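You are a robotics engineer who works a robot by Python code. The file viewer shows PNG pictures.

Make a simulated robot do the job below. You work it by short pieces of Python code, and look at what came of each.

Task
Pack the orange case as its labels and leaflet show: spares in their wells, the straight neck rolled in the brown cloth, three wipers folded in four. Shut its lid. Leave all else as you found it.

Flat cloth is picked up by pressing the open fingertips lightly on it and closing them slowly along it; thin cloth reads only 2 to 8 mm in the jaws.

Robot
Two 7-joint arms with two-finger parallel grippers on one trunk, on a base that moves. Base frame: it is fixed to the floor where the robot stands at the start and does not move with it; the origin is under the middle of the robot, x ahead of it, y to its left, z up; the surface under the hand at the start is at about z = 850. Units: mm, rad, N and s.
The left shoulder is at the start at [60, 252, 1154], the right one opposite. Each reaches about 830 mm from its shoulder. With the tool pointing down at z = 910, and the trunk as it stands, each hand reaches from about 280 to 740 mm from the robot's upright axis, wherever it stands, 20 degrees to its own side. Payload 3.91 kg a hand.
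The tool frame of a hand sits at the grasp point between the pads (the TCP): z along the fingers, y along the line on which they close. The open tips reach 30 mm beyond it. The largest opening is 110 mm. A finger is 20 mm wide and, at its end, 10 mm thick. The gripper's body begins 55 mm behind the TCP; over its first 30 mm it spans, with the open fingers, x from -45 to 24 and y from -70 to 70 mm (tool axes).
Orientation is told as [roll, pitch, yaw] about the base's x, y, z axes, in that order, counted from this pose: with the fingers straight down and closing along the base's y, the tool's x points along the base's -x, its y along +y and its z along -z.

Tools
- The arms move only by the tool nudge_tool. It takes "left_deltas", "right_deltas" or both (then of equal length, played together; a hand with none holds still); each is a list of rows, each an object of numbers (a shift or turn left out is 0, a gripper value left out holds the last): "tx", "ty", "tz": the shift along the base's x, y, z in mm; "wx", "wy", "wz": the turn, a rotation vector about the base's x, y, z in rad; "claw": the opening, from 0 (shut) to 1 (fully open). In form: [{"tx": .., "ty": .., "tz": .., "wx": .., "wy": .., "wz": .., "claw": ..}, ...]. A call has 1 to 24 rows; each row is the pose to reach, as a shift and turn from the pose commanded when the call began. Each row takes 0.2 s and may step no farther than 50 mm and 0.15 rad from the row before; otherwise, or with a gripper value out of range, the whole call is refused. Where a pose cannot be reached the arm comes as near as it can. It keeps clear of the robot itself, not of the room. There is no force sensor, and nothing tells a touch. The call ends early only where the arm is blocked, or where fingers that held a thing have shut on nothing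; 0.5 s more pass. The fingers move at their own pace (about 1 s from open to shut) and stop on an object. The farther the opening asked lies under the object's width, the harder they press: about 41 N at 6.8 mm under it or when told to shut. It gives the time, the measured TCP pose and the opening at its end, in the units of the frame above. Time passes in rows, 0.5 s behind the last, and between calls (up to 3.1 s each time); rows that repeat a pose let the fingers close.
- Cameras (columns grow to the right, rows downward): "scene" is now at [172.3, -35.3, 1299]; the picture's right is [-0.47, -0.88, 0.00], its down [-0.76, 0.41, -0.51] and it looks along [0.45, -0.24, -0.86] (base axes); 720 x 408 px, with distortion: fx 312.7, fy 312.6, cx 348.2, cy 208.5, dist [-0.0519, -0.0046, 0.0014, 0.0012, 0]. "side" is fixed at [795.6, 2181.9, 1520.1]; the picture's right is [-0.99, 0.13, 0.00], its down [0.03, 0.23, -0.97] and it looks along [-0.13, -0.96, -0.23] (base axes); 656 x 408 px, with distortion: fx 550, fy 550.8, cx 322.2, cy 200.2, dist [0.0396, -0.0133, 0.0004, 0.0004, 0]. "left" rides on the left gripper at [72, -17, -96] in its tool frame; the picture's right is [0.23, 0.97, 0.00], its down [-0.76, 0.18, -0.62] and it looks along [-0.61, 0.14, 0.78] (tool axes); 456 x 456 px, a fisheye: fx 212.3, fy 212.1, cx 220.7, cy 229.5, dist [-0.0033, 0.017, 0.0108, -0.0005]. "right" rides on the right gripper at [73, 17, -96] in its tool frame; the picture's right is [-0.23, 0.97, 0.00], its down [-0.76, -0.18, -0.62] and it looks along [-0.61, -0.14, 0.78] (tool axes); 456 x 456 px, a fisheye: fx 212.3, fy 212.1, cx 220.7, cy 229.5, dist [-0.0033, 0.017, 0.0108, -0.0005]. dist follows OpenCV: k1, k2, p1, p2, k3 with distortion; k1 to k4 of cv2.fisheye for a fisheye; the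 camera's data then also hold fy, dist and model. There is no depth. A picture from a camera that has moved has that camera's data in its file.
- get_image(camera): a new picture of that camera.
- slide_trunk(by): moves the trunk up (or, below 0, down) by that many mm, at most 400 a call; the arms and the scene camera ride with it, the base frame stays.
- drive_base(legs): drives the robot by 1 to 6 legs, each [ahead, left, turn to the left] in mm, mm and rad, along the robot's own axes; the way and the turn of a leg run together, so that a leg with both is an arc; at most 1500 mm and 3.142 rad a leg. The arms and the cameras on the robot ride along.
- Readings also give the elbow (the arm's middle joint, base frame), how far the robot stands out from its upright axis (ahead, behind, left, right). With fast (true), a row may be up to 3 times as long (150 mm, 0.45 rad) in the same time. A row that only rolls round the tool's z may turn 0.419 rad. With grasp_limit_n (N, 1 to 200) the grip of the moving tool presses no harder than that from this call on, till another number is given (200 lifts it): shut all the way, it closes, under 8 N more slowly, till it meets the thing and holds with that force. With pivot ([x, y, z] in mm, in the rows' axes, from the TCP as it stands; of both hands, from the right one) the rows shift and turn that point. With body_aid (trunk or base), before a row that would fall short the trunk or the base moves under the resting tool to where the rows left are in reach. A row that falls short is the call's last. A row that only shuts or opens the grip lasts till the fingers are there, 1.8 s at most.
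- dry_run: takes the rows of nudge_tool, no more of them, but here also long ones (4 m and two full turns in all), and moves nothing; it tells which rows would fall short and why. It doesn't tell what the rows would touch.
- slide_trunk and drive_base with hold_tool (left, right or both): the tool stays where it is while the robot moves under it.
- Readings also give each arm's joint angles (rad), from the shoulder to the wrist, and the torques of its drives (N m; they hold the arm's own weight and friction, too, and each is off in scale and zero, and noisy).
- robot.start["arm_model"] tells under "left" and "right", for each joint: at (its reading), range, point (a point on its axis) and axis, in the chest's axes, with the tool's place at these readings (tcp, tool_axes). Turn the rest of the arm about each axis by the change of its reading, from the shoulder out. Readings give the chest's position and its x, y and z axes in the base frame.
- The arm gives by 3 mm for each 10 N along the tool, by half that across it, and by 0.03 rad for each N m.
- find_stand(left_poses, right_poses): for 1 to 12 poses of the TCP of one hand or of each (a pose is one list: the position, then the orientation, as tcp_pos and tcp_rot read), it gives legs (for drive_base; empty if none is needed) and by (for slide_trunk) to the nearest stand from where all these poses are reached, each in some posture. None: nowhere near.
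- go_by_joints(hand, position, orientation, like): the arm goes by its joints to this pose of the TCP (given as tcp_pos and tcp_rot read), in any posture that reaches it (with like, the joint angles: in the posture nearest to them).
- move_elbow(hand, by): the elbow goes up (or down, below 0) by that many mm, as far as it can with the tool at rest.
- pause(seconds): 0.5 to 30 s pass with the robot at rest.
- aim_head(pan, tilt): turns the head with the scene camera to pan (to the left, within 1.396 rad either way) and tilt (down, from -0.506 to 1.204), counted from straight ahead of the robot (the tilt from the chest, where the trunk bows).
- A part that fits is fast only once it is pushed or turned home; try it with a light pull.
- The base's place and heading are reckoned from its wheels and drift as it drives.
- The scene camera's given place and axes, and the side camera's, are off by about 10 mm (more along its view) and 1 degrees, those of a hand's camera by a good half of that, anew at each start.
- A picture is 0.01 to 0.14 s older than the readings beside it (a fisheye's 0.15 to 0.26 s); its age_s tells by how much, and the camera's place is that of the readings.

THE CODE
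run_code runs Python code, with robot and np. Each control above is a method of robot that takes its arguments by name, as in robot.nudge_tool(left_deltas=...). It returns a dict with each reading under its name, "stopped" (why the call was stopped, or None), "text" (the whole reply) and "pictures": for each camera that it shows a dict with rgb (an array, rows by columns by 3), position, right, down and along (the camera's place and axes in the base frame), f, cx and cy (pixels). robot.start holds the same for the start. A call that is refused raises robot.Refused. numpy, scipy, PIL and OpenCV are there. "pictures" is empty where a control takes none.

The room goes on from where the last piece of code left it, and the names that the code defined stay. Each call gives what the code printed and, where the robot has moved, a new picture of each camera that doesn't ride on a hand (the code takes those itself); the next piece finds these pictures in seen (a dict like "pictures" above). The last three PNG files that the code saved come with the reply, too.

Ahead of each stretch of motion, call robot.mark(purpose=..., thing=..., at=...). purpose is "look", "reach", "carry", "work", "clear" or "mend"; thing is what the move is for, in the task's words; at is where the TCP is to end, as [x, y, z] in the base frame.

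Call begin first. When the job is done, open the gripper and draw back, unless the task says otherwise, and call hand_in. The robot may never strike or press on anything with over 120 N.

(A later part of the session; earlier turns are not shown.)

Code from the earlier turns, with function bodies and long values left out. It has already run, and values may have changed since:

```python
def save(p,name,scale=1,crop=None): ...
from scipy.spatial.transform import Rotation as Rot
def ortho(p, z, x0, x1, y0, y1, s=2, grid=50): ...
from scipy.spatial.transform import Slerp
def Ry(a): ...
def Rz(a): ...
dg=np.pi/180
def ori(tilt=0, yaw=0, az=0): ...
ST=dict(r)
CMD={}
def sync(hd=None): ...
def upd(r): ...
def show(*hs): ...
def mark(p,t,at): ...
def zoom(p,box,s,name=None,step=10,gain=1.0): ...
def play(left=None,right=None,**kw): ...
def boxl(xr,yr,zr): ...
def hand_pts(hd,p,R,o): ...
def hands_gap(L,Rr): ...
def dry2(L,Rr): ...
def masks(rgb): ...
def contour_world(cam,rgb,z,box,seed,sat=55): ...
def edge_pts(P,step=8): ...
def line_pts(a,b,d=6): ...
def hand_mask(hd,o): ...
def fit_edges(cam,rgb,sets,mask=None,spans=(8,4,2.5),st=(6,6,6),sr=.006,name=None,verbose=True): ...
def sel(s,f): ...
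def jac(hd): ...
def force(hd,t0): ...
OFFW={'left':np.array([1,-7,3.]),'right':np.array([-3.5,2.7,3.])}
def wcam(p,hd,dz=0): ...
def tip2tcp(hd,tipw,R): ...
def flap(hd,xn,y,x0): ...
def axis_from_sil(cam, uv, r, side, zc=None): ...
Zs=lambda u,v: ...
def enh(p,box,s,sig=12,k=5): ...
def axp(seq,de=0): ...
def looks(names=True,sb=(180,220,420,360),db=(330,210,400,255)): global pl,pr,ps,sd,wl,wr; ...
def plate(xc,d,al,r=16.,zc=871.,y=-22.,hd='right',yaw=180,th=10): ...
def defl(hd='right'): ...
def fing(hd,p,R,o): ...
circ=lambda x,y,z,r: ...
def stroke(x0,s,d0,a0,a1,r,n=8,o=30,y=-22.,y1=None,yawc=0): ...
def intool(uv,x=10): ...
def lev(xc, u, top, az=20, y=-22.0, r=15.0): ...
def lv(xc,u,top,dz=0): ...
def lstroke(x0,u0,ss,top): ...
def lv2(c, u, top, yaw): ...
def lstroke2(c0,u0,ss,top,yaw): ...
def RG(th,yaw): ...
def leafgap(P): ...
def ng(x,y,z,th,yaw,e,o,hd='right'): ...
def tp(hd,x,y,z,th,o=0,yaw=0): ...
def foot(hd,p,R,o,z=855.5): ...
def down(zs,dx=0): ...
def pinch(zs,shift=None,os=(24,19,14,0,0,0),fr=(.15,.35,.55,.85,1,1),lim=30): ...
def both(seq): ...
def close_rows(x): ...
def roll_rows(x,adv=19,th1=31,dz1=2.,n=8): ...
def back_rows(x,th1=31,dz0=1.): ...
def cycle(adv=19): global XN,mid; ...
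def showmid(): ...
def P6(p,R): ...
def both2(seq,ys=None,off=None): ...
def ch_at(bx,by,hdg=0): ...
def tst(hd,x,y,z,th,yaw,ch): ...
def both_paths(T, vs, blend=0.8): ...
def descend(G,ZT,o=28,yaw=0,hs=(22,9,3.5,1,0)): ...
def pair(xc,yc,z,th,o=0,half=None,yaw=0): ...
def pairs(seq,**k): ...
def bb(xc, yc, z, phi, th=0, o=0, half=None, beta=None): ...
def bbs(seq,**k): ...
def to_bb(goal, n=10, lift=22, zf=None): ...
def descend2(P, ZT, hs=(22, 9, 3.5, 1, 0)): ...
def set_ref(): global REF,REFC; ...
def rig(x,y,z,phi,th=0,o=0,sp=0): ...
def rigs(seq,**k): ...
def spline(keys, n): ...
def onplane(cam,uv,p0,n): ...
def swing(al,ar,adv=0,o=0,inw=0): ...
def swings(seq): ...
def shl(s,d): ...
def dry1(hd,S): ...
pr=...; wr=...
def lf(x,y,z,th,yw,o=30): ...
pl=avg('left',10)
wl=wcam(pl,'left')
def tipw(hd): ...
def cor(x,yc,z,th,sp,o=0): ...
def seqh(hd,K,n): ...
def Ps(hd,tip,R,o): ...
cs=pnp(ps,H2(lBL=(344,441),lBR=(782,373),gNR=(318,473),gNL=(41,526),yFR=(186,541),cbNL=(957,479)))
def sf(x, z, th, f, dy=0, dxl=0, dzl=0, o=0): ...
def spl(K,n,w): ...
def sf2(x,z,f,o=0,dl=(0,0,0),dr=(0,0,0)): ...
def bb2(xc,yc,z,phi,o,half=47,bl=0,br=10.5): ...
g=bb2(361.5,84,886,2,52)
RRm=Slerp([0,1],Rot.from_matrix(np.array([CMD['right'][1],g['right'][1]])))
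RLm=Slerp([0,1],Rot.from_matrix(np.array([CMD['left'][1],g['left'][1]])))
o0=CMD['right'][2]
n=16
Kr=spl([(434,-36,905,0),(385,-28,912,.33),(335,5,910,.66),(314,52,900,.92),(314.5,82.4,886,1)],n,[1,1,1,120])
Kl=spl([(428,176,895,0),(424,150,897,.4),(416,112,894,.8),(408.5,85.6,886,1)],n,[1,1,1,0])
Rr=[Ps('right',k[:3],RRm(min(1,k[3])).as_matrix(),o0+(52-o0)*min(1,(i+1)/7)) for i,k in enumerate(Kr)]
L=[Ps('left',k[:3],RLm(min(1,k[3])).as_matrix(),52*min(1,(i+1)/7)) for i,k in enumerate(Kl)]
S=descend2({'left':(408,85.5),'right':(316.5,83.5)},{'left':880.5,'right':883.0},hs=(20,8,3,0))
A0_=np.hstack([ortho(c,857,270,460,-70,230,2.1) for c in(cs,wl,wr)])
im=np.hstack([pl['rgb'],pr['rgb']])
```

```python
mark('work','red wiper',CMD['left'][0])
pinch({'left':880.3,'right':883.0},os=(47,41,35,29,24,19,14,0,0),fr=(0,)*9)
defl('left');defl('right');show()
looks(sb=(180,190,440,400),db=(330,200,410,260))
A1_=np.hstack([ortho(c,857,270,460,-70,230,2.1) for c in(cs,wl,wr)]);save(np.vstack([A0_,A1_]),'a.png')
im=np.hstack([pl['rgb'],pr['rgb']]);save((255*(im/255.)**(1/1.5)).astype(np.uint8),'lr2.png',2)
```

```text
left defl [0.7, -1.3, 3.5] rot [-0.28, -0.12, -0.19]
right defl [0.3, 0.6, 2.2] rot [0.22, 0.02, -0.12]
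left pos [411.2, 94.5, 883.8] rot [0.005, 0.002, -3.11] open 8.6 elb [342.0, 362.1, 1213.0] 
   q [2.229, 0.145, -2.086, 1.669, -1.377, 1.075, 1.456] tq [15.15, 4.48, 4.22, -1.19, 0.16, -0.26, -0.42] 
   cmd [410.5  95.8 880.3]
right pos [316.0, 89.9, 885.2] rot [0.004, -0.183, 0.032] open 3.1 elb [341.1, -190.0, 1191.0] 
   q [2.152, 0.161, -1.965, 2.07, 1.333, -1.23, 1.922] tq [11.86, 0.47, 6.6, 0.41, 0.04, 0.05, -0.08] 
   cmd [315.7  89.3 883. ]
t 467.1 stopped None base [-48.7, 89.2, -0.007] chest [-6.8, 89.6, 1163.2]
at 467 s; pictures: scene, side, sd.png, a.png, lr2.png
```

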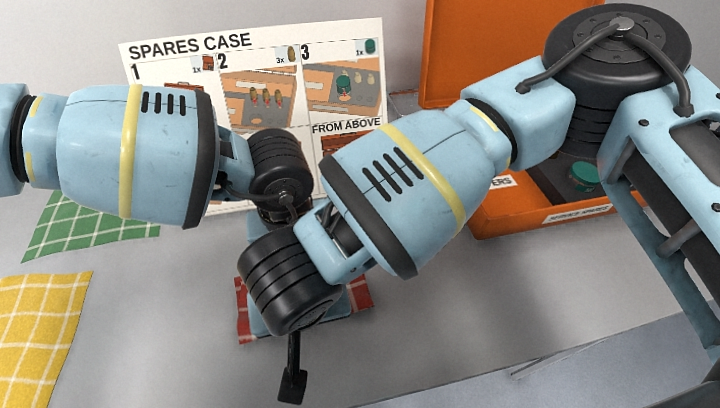

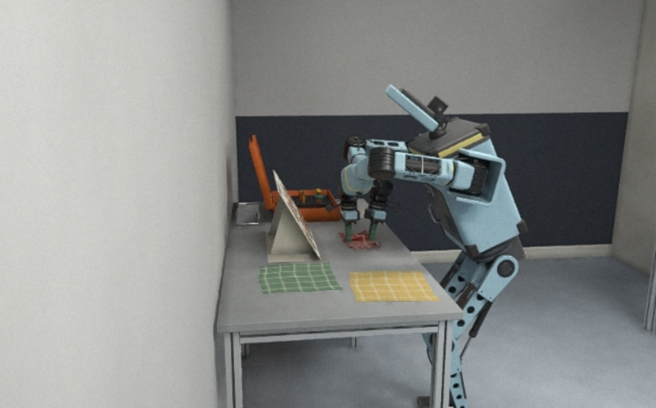

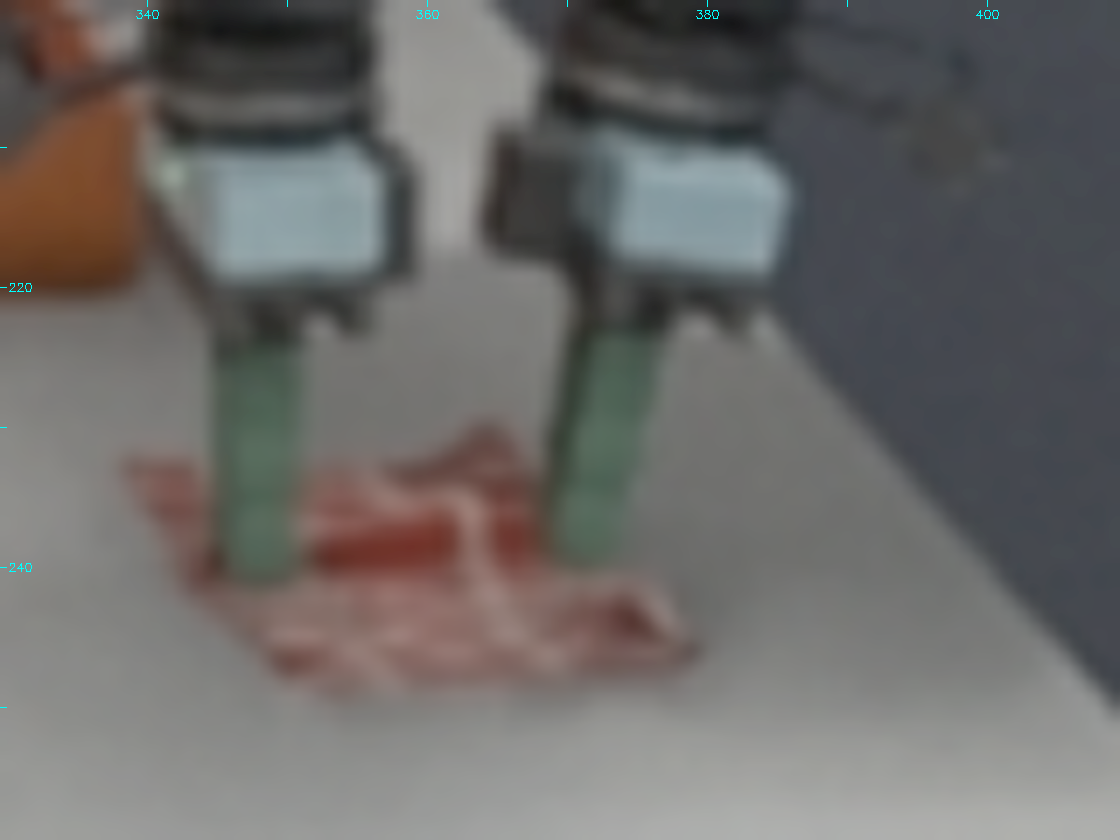

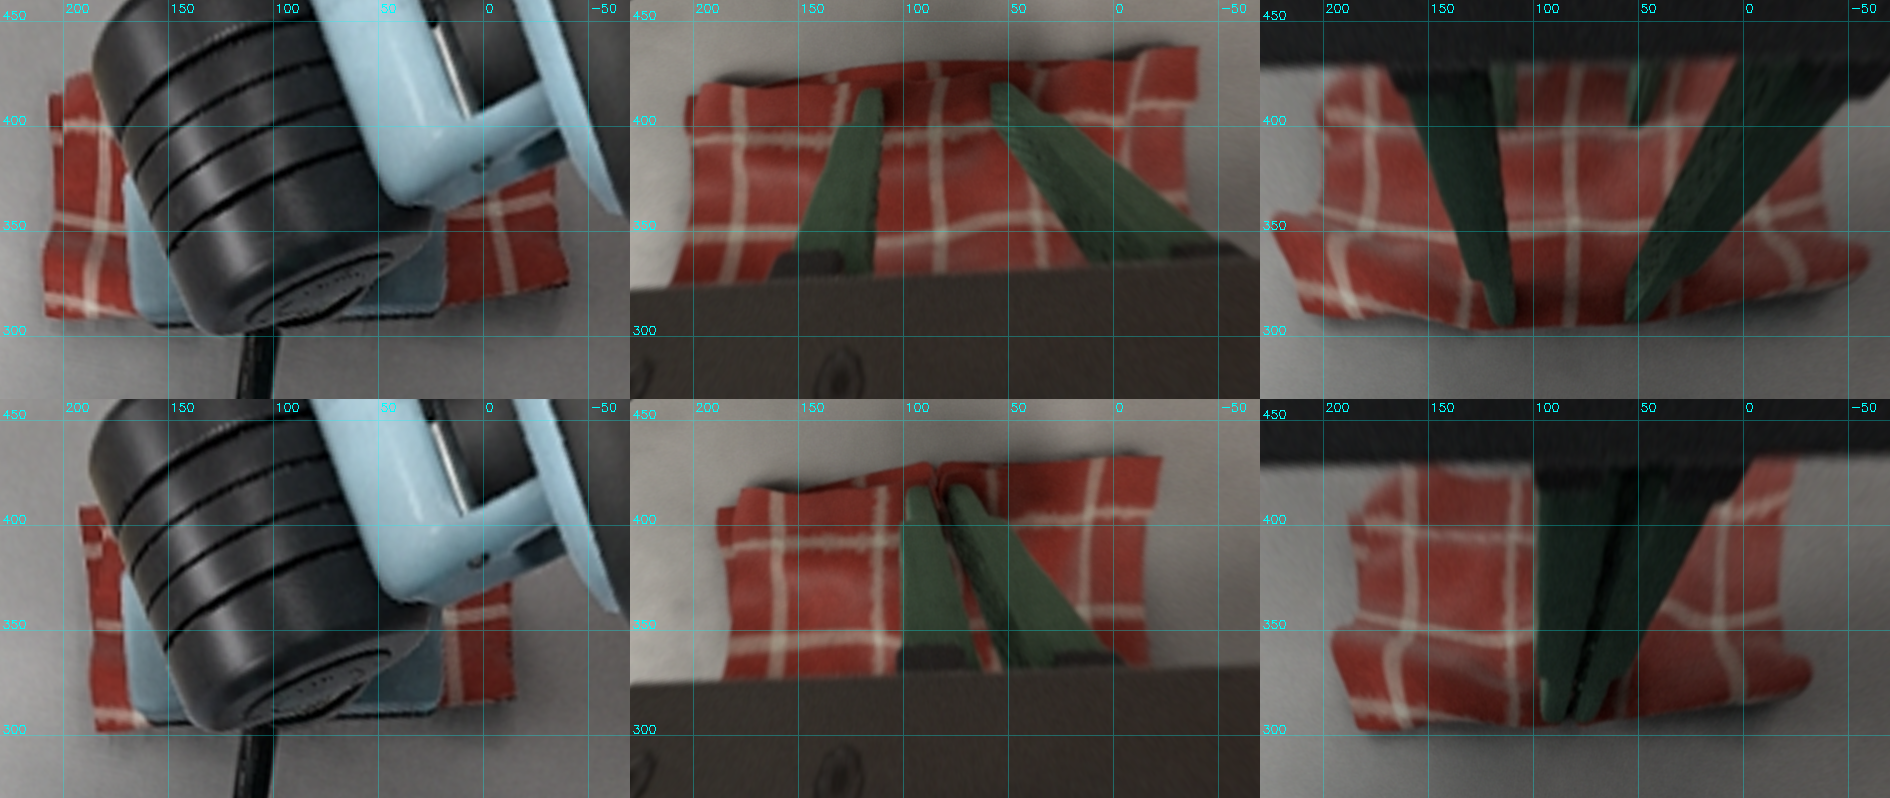

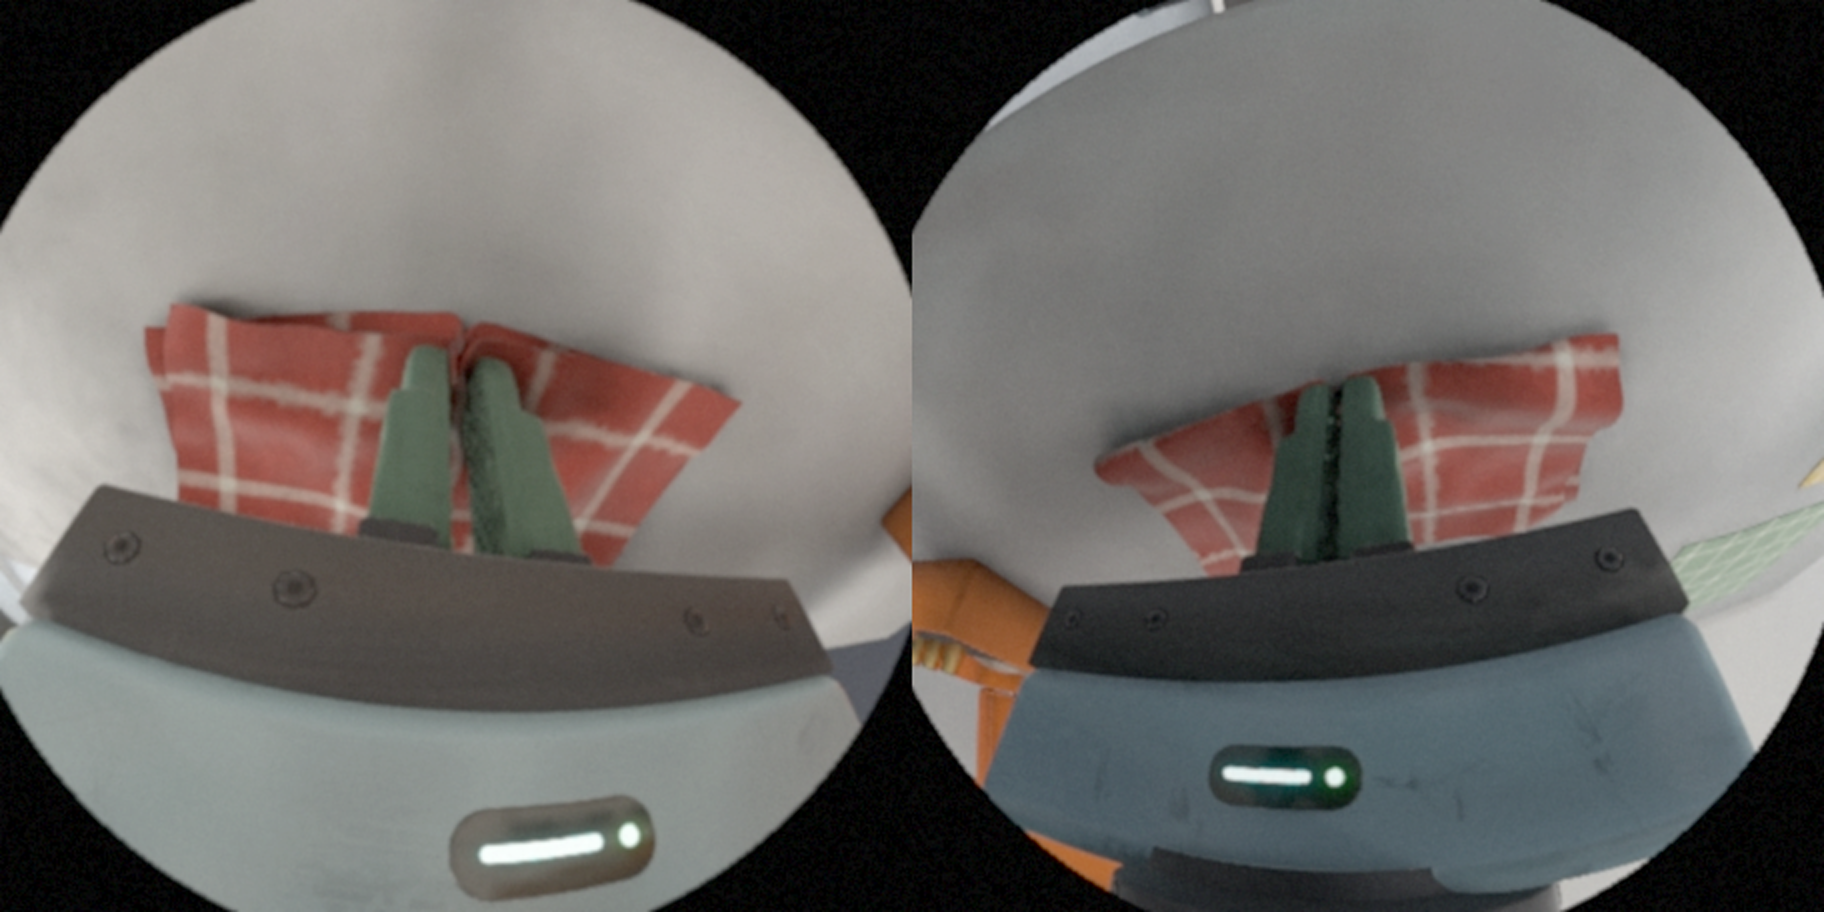

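```python
CMD['left'][0][2]+=0;
pL,pR=CMD['left'][0].copy(),CMD['right'][0].copy()
hs=[3,6,12,24,42,64,88,112,134,150,158]
L=[(pL+[0,0,z+ (0.3 if z>5 else 0)],CMD['left'][1],0) for z in hs];Rr=[(pR+[0,0,z],CMD['right'][1],0) for z in hs]
print(dry2(L,Rr))
mark('work','red wiper',L[-1][0])
play(left=L,right=Rr)
defl('left');defl('right');show()
looks(sb=(180,190,440,400),db=(330,180,410,260))
```

```text
every row is in reach
left defl [0.9, -0.5, 0.3] rot [0.29, -0.22, -0.3]
right defl [0.3, 0.4, 0.0] rot [-0.12, 0.18, -0.02]
left pos [411.4, 95.3, 1038.9] rot [-0.005, 0.004, -3.112] open 7.0 elb [315.1, 379.8, 1294.0] 
   q [2.475, 0.208, -1.908, 1.674, -1.131, 1.321, 1.368] tq [16.56, 5.36, 6.98, -3.62, 0.12, -0.43, -0.45] 
   cmd [ 410.5   95.8 1038.6]
right pos [316.0, 89.7, 1041.0] rot [-0.002, -0.18, 0.035] open 3.1 elb [315.1, -214.3, 1282.0] 
   q [2.419, 0.237, -1.696, 2.077, 1.733, -1.396, 1.772] tq [13.12, 1.44, 8.59, -2.73, -0.04, -0.14, -0.14] 
   cmd [ 315.7   89.3 1041. ]
t 469.7 stopped None base [-48.7, 89.2, -0.007] chest [-5.9, 90.0, 1161.9]
at 471 s; pictures: scene, side, lr.png, s.png, sd.png
```

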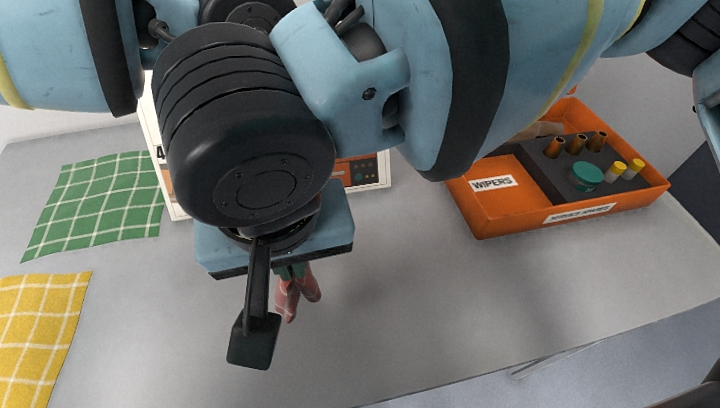

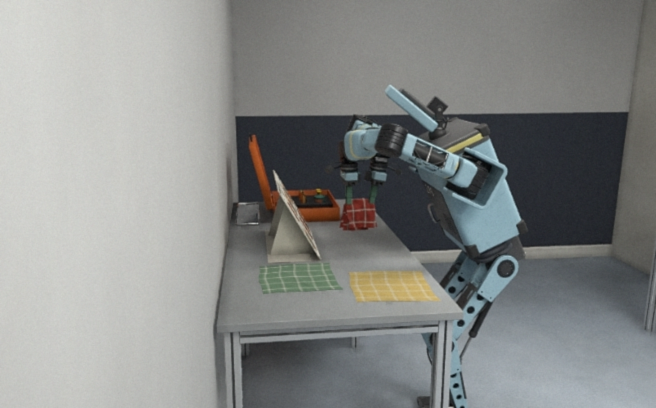

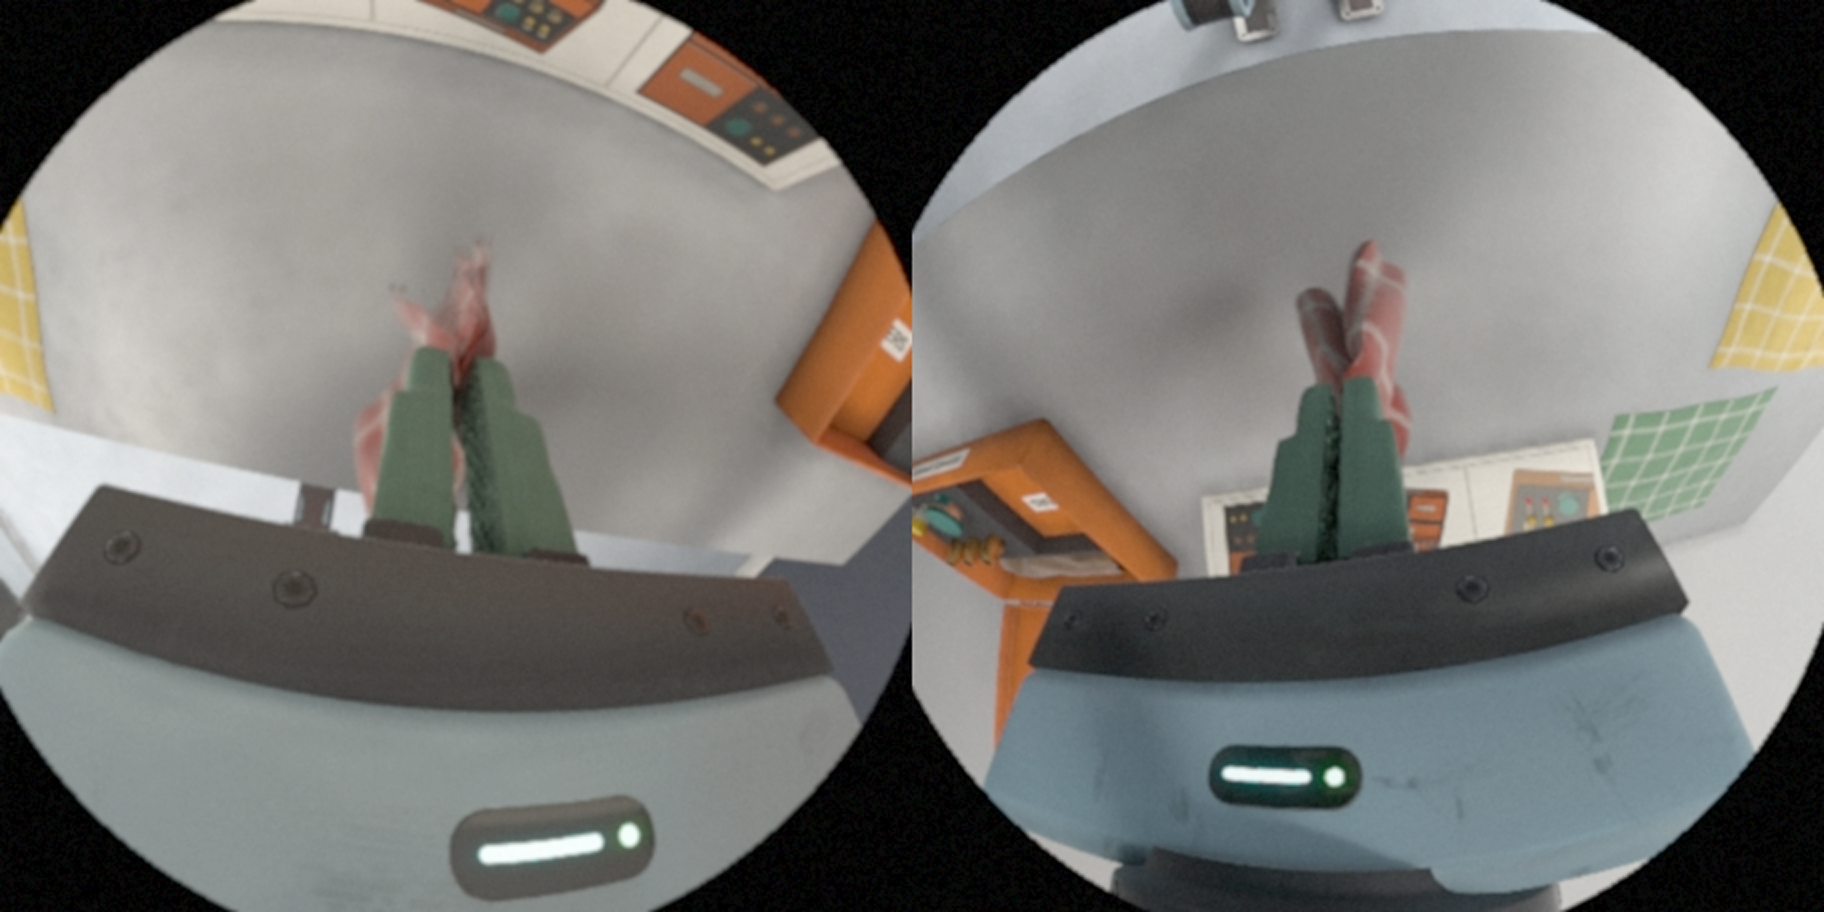

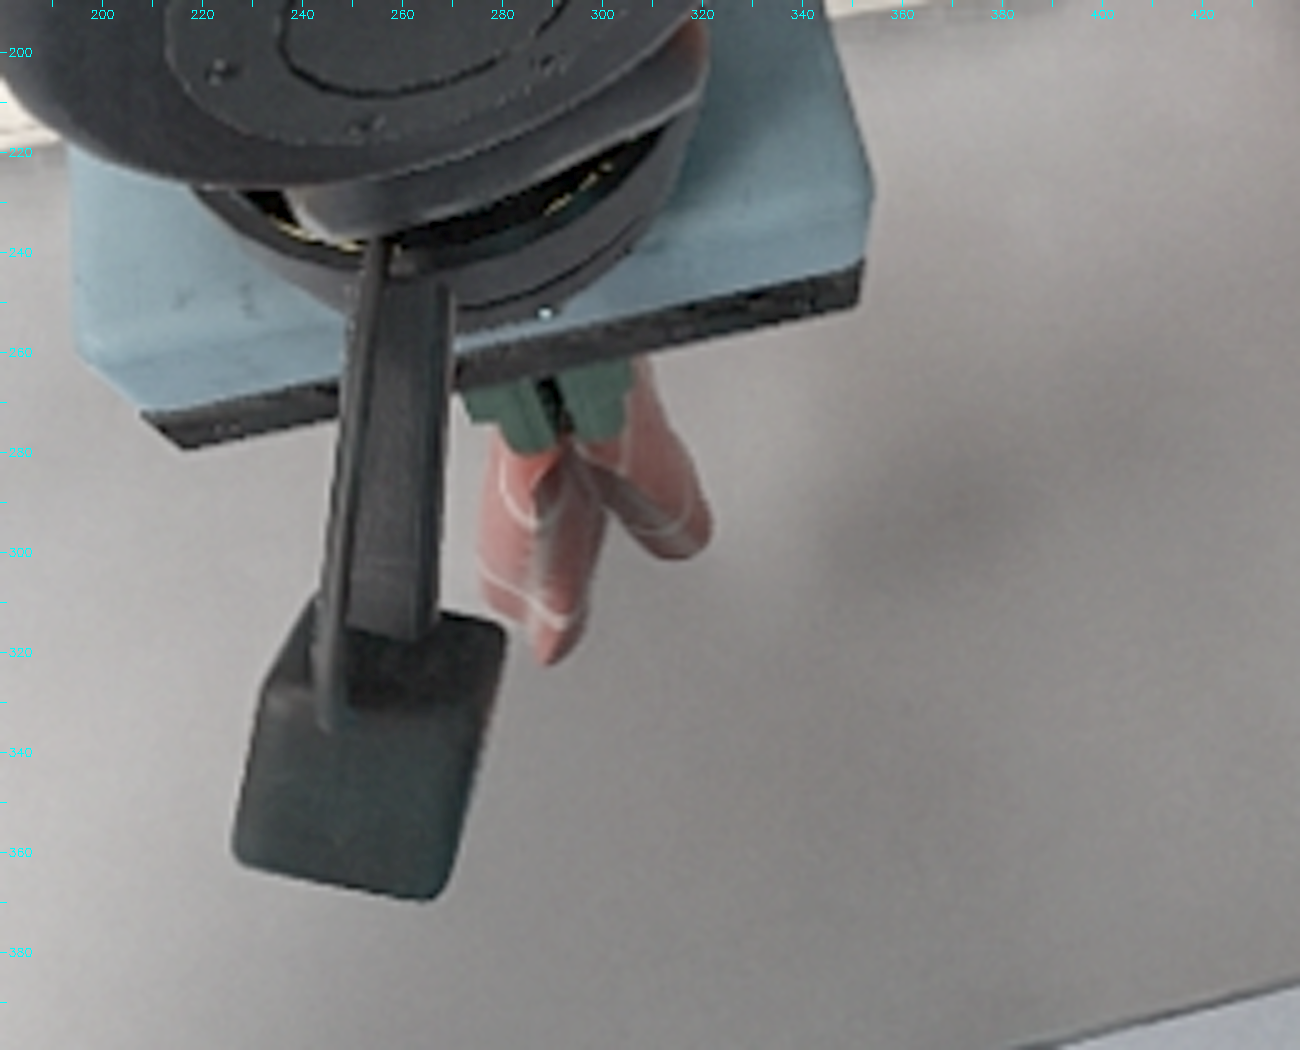

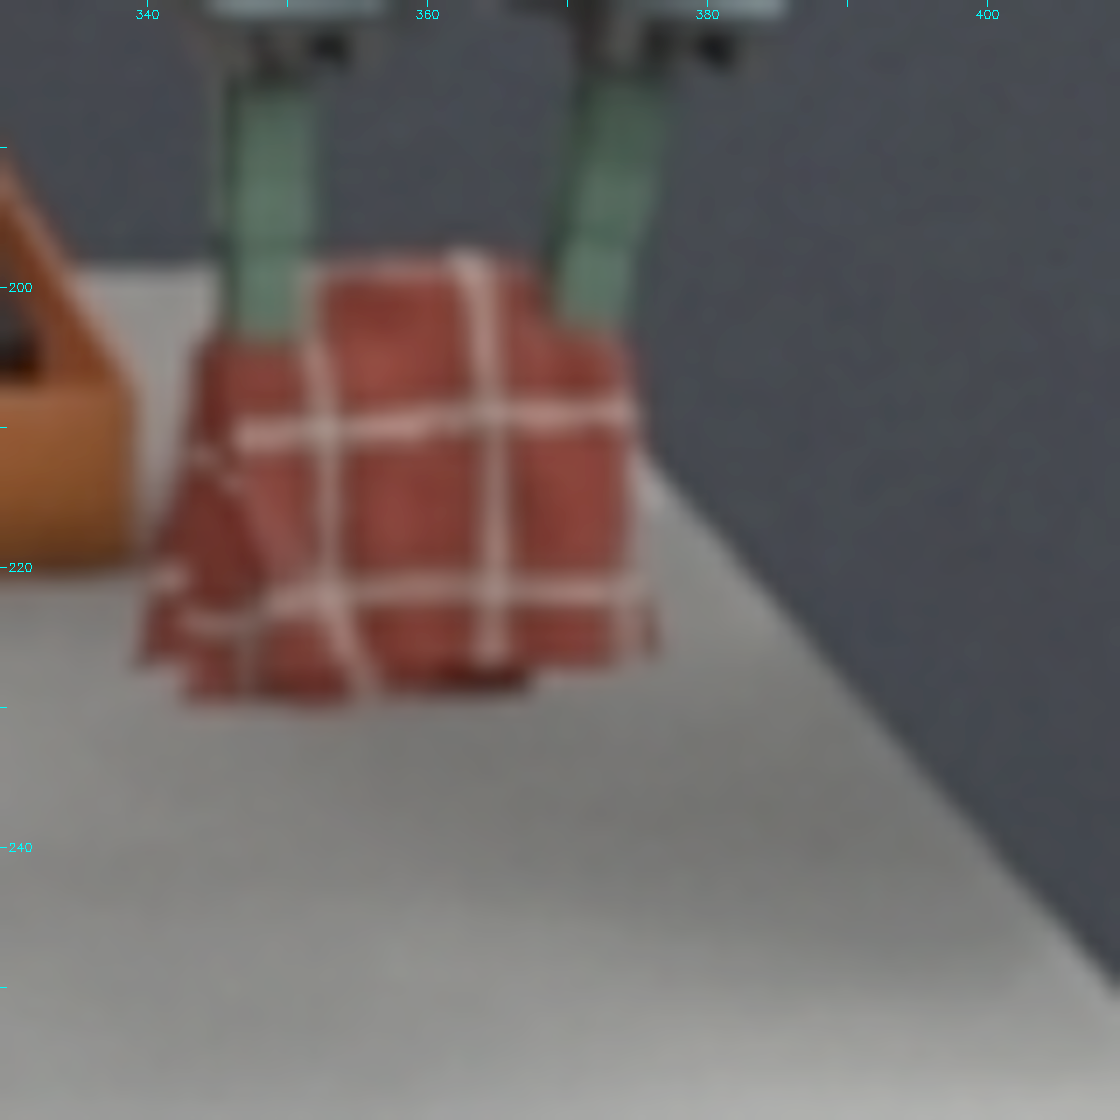

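```python
print(set_ref())
looks(sb=(180,190,440,400),db=(330,180,410,260))
zoom(pl,(150,90,300,270),6,'a.png',gain=1.4)
```

```text
centre [ 362.2   84.5 1012.2] phi 1.3 spacing 91.5 dz -1.2
1.2521673752038525
at 471 s; pictures: s.png, sd.png, a.png
```

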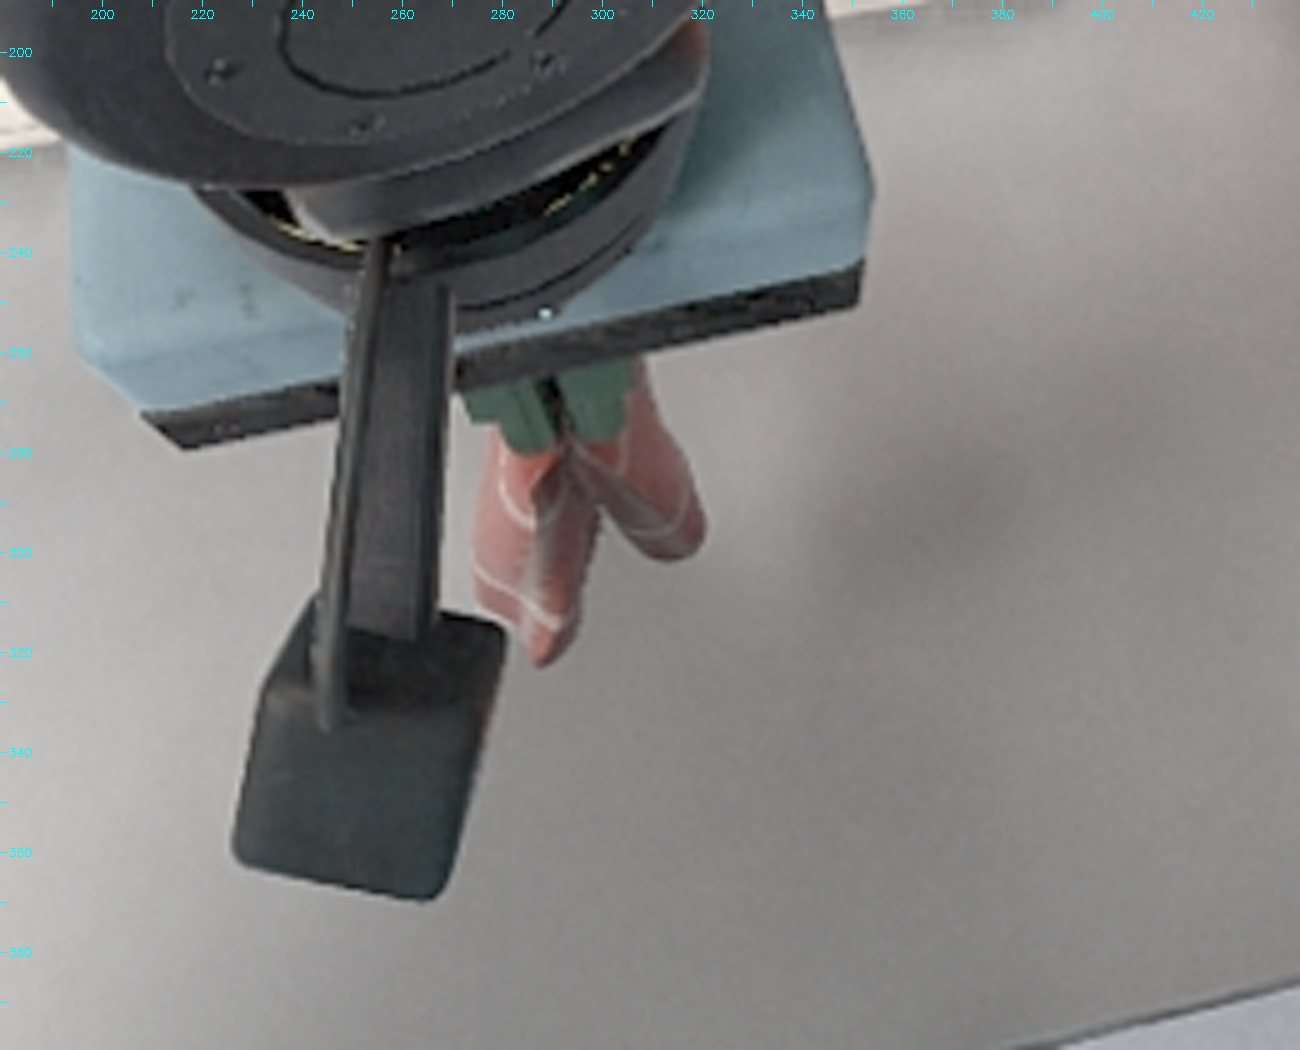

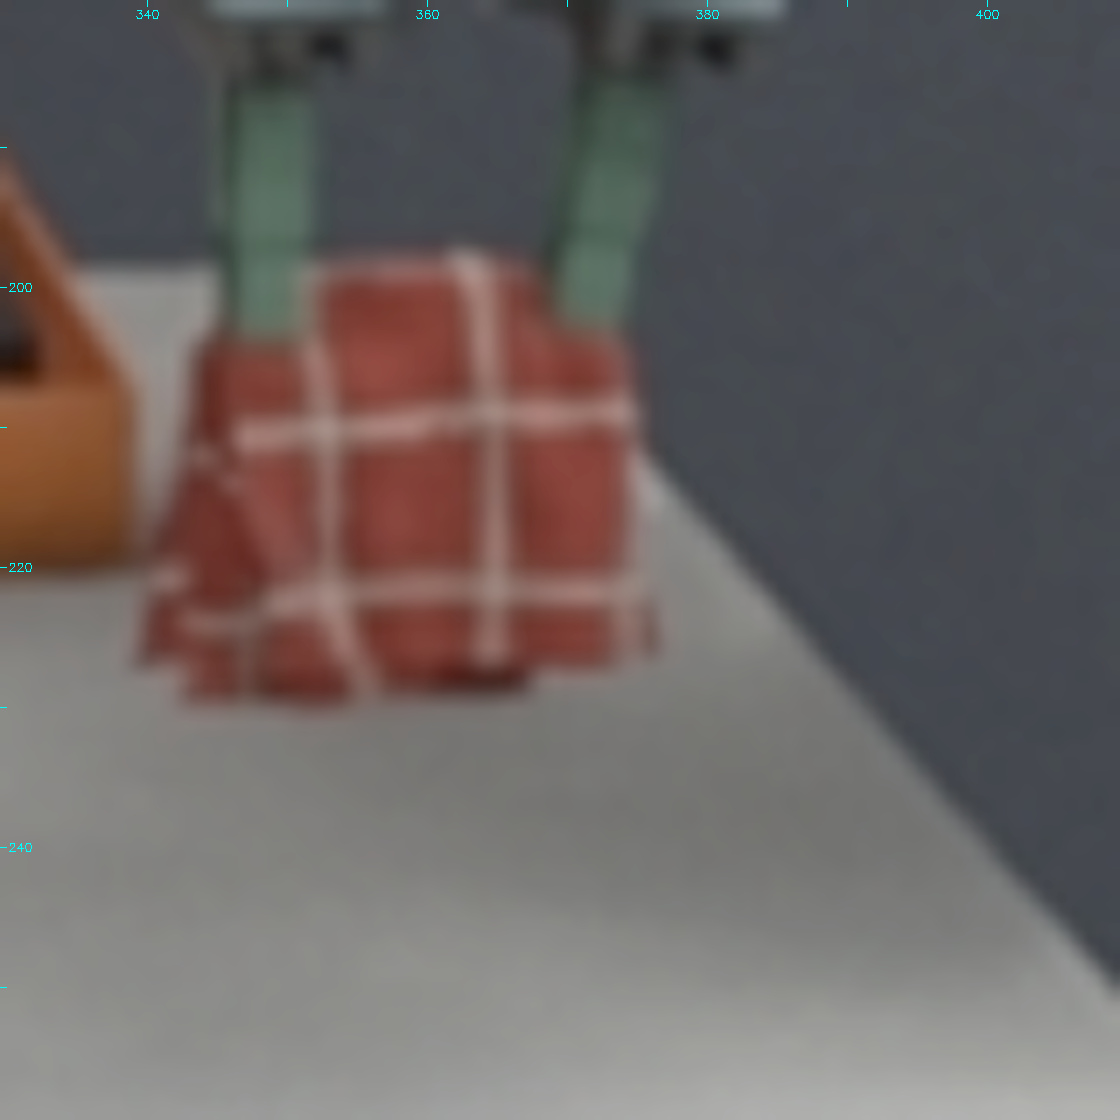

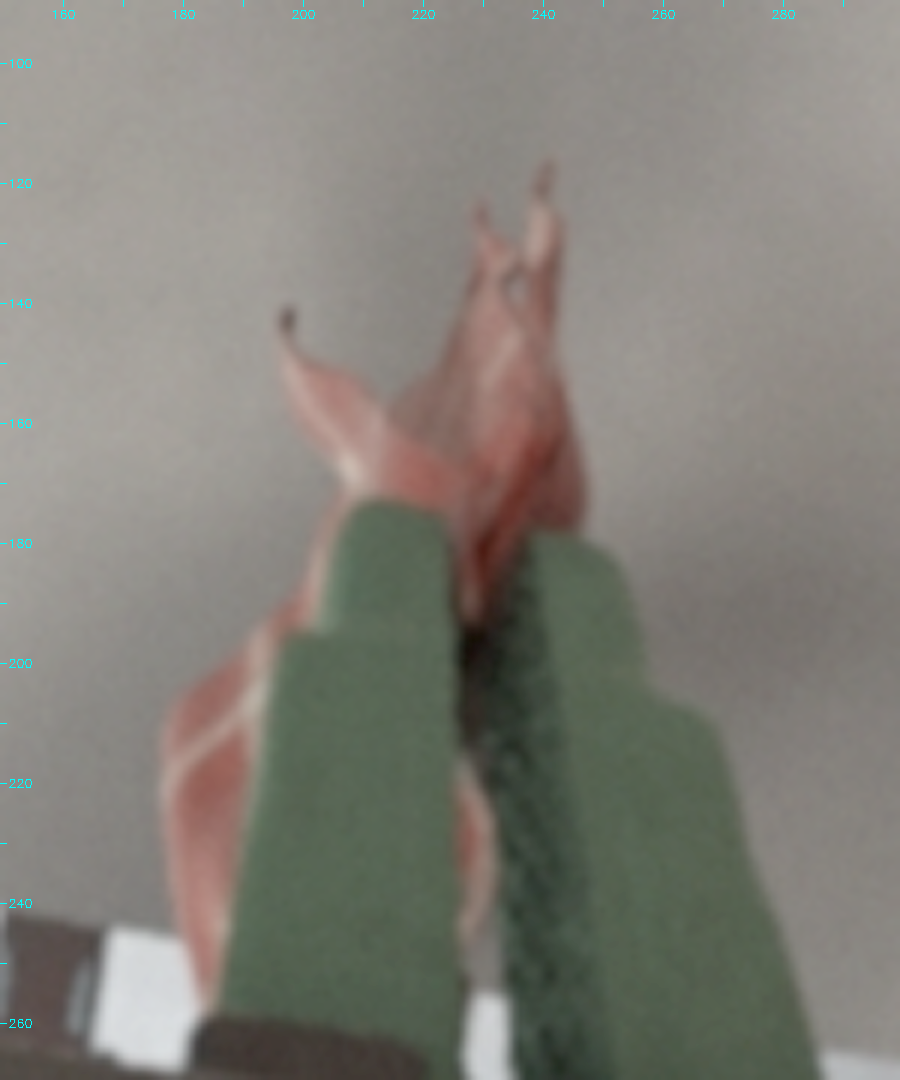

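```python
b0=np.array(ST['robot x, y, heading'][:2]);print(b0)
BAY=[(395,-320,1045,86,12),(425,-320,990,87,25),(452,-320,958,88,28),(490,-320,928,88,30),(525,-320,898,88,30),(552,-320,876,88,30)]
def shifted(keys,b): 
    d=np.array(b)-b0;return [(x-d[0],y-d[1],z,ph,th) for x,y,z,ph,th in keys]
for b in [(45,-225),(20,-250),(0,-280),(0,-200),(-30,-230),(60,-280)]:
    K=[(362.2,84.5,1012.2,1.3,0)]+shifted(BAY,b)
    K.insert(1,tuple((np.array(K[0])+K[1])/2))
    S=rigs(K);print(b,dry2(S['left'],S['right']).replace('\n',' | ')[:500])
```

```text
[-48.7  89.2]
(45, -225) left hand would fall short: row 8 (row 8: the arm would meet the robot's body; short by 8.0 mm and 0.0 rad; another posture of the arm reaches the last pose; with body_aid the robot looks for a place from which the rows are in reach)
(20, -250) left hand would fall short: row 8 (row 8: the arm would meet the robot's body; short by 15.0 mm and 0.0 rad; the last pose is in reach with the trunk moved by -50.0 mm; with body_aid the robot looks for a place from which the rows are in reach)
(0, -280) left hand would fall short: row 8 (row 8: the arm is stretched; short by 19.0 mm and 0.0 rad; the last pose is in reach with the trunk moved by -50.0 mm; with body_aid the robot looks for a place from which the rows are in reach)
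(0, -200) left hand would fall short: row 6, 7, 8 (row 6: the arm would meet the robot's body; short by 12.0 mm and 0.0 rad; no clear posture reaches the last pose from here; it does with the base 71.0 mm ahead and -71.0 to the left; with body_aid the robot looks for a place from which the rows are in reach)
(-30, -230) left hand would fall short: row 6, 7, 8 (row 6: the arm would meet the robot's body; short by 12.0 mm and 0.0 rad; no clear posture reaches the last pose from here; it does with the base 100.0 mm ahead and 0.0 to the left and the trunk moved by -150.0; with body_aid the robot looks for a place from which the rows are in reach)
(60, -280) every row is in reach
at 471 s; pictures: scene, side
```

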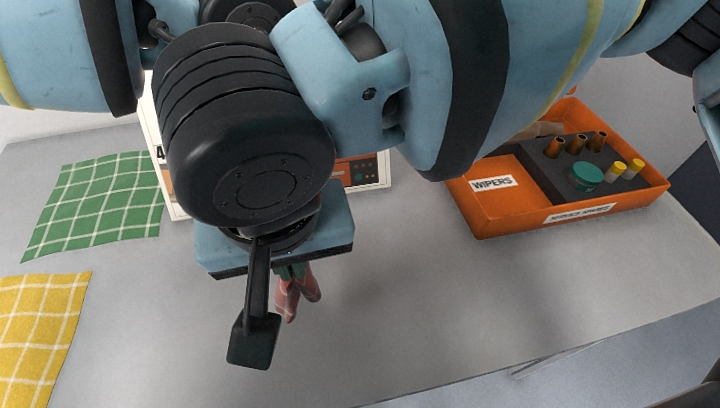

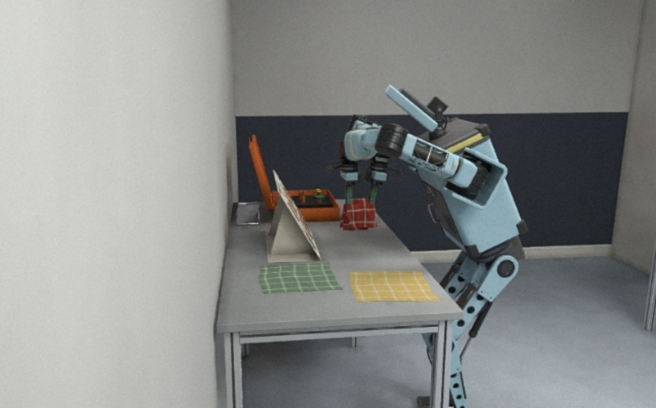

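```python
def casegap(P):
    # rough clearance of hand points to the case: rims, foam with parts, neck roll, open lid
    out={}
    def bx(P,lo,hi): return np.linalg.norm(np.maximum(np.maximum(np.array(lo)-P,P-np.array(hi)),0),axis=1).min()
    out['near']=bx(P,(396,-622,855),(401,-226,917));out['left']=bx(P,(396,-231,855),(693,-226,917))
    out['foam']=bx(P,(401,-622,855),(590,-410,891));out['parts']=bx(P,(430,-600,855),(556,-438,931));out['neck']=bx(P,(583,-622,855),(690,-231,903))
    n=np.array([-np.sin(104*dg),0,-np.cos(104*dg)*-1]);n=np.array([-np.cos(14*dg),0,np.sin(14*dg)])
    Q=P[(P[:,1]<-205)&(P[:,1]>-640)];out['lid']=((Q-[695,0,919])@n).min() if len(Q) else 999
    return out
def gaps(S):
    G=[casegap(hand_pts(hd,a[0]+OFFW[hd],a[1],a[2])) for hd in S for a in S[hd]]
    return {k:round(min(g[k] for g in G)) for k in G[0]}
BAY=[(400,-326,1046,85,12),(426,-326,992,87,25),(452,-326,960,88,29),(488,-326,930,88,28),(520,-326,900,88,26),(545,-326,877,88,24)]
print(gaps(rigs(spline(BAY,16))))
for b in [(65,-295),(75,-300),(55,-300),(55,-320),(40,-320)]:
    K=[(362.2,84.5,1012.2,1.3,0)]+shifted(BAY,b)
    K.insert(1,tuple((np.array(K[0])+K[1])/2))
    S=rigs(K);print(b,dry2(S['left'],S['right']).replace('\n',' | ')[:300])
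```

```text
{'near': 61, 'left': 31, 'foam': 24, 'parts': 37, 'neck': 6, 'lid': 44}
(65, -295) every row is in reach
(75, -300) every row is in reach
(55, -300) every row is in reach
(55, -320) every row is in reach
(40, -320) every row is in reach
at 471 s; pictures: scene, side
```

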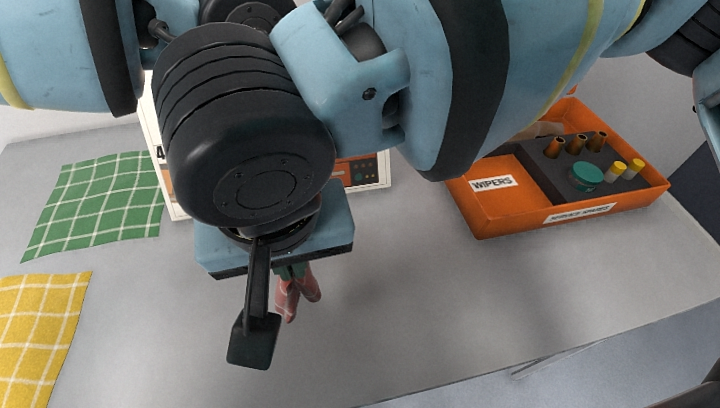

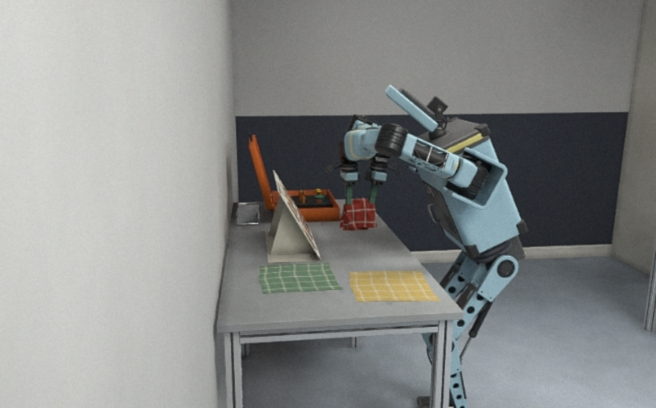

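```python
bN=(55,-300)
k1=shifted(BAY[:1],bN)[0]
K=[(362.2,84.5,1012.2,1.3,0),(345,78,1036,42,4),k1]
S=rigs(spline(K,14));print(hands_gap(S['left'],S['right']));t=dry2(S['left'],S['right']);print(t)
if 'every row' in t:
    mark('carry','red wiper',[540,-326,905])
    if play(**S):
        hb=ST['robot x, y, heading'];d=Rz(-hb[2])@np.array([bN[0]-hb[0],bN[1]-hb[1],0])
        r=upd(robot.drive_base(legs=[[float(d[0]),float(d[1]),float(-hb[2])]]));sync()
    show();looks(sb=(180,100,560,400),db=(320,170,400,240))
```

```text
[17, 18, 18, 19, 19, 20, 20, 21, 21, 22, 22, 22, 22, 23]
every row is in reach
left pos [416.7, -277.7, 1072.5] rot [-0.215, 0.002, -1.637] open 7.4 elb [370.9, -3.9, 1366.0] 
   q [2.74, 0.236, -2.044, 1.909, -0.712, 1.223, 2.78] tq [13.39, 5.67, 5.65, -3.67, 0.44, -0.25, -0.48] 
   cmd [ 416.7 -277.7 1072.5]
right pos [410.1, -377.6, 1073.0] rot [0.216, -0.183, 1.466] open 3.1 elb [407.0, -718.1, 1215.3] 
   q [2.197, 0.585, -1.454, 2.094, 2.025, -1.487, 0.052] tq [13.36, -0.59, 8.36, -1.73, 0.32, 0.04, -0.11] 
   cmd [ 410.1 -377.6 1073. ]
t 478.2 stopped None base [59.4, -309.3, 0.003] chest [100.4, -308.4, 1164.0]
at 480 s; pictures: scene, side, lr.png, s.png, sd.png
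```

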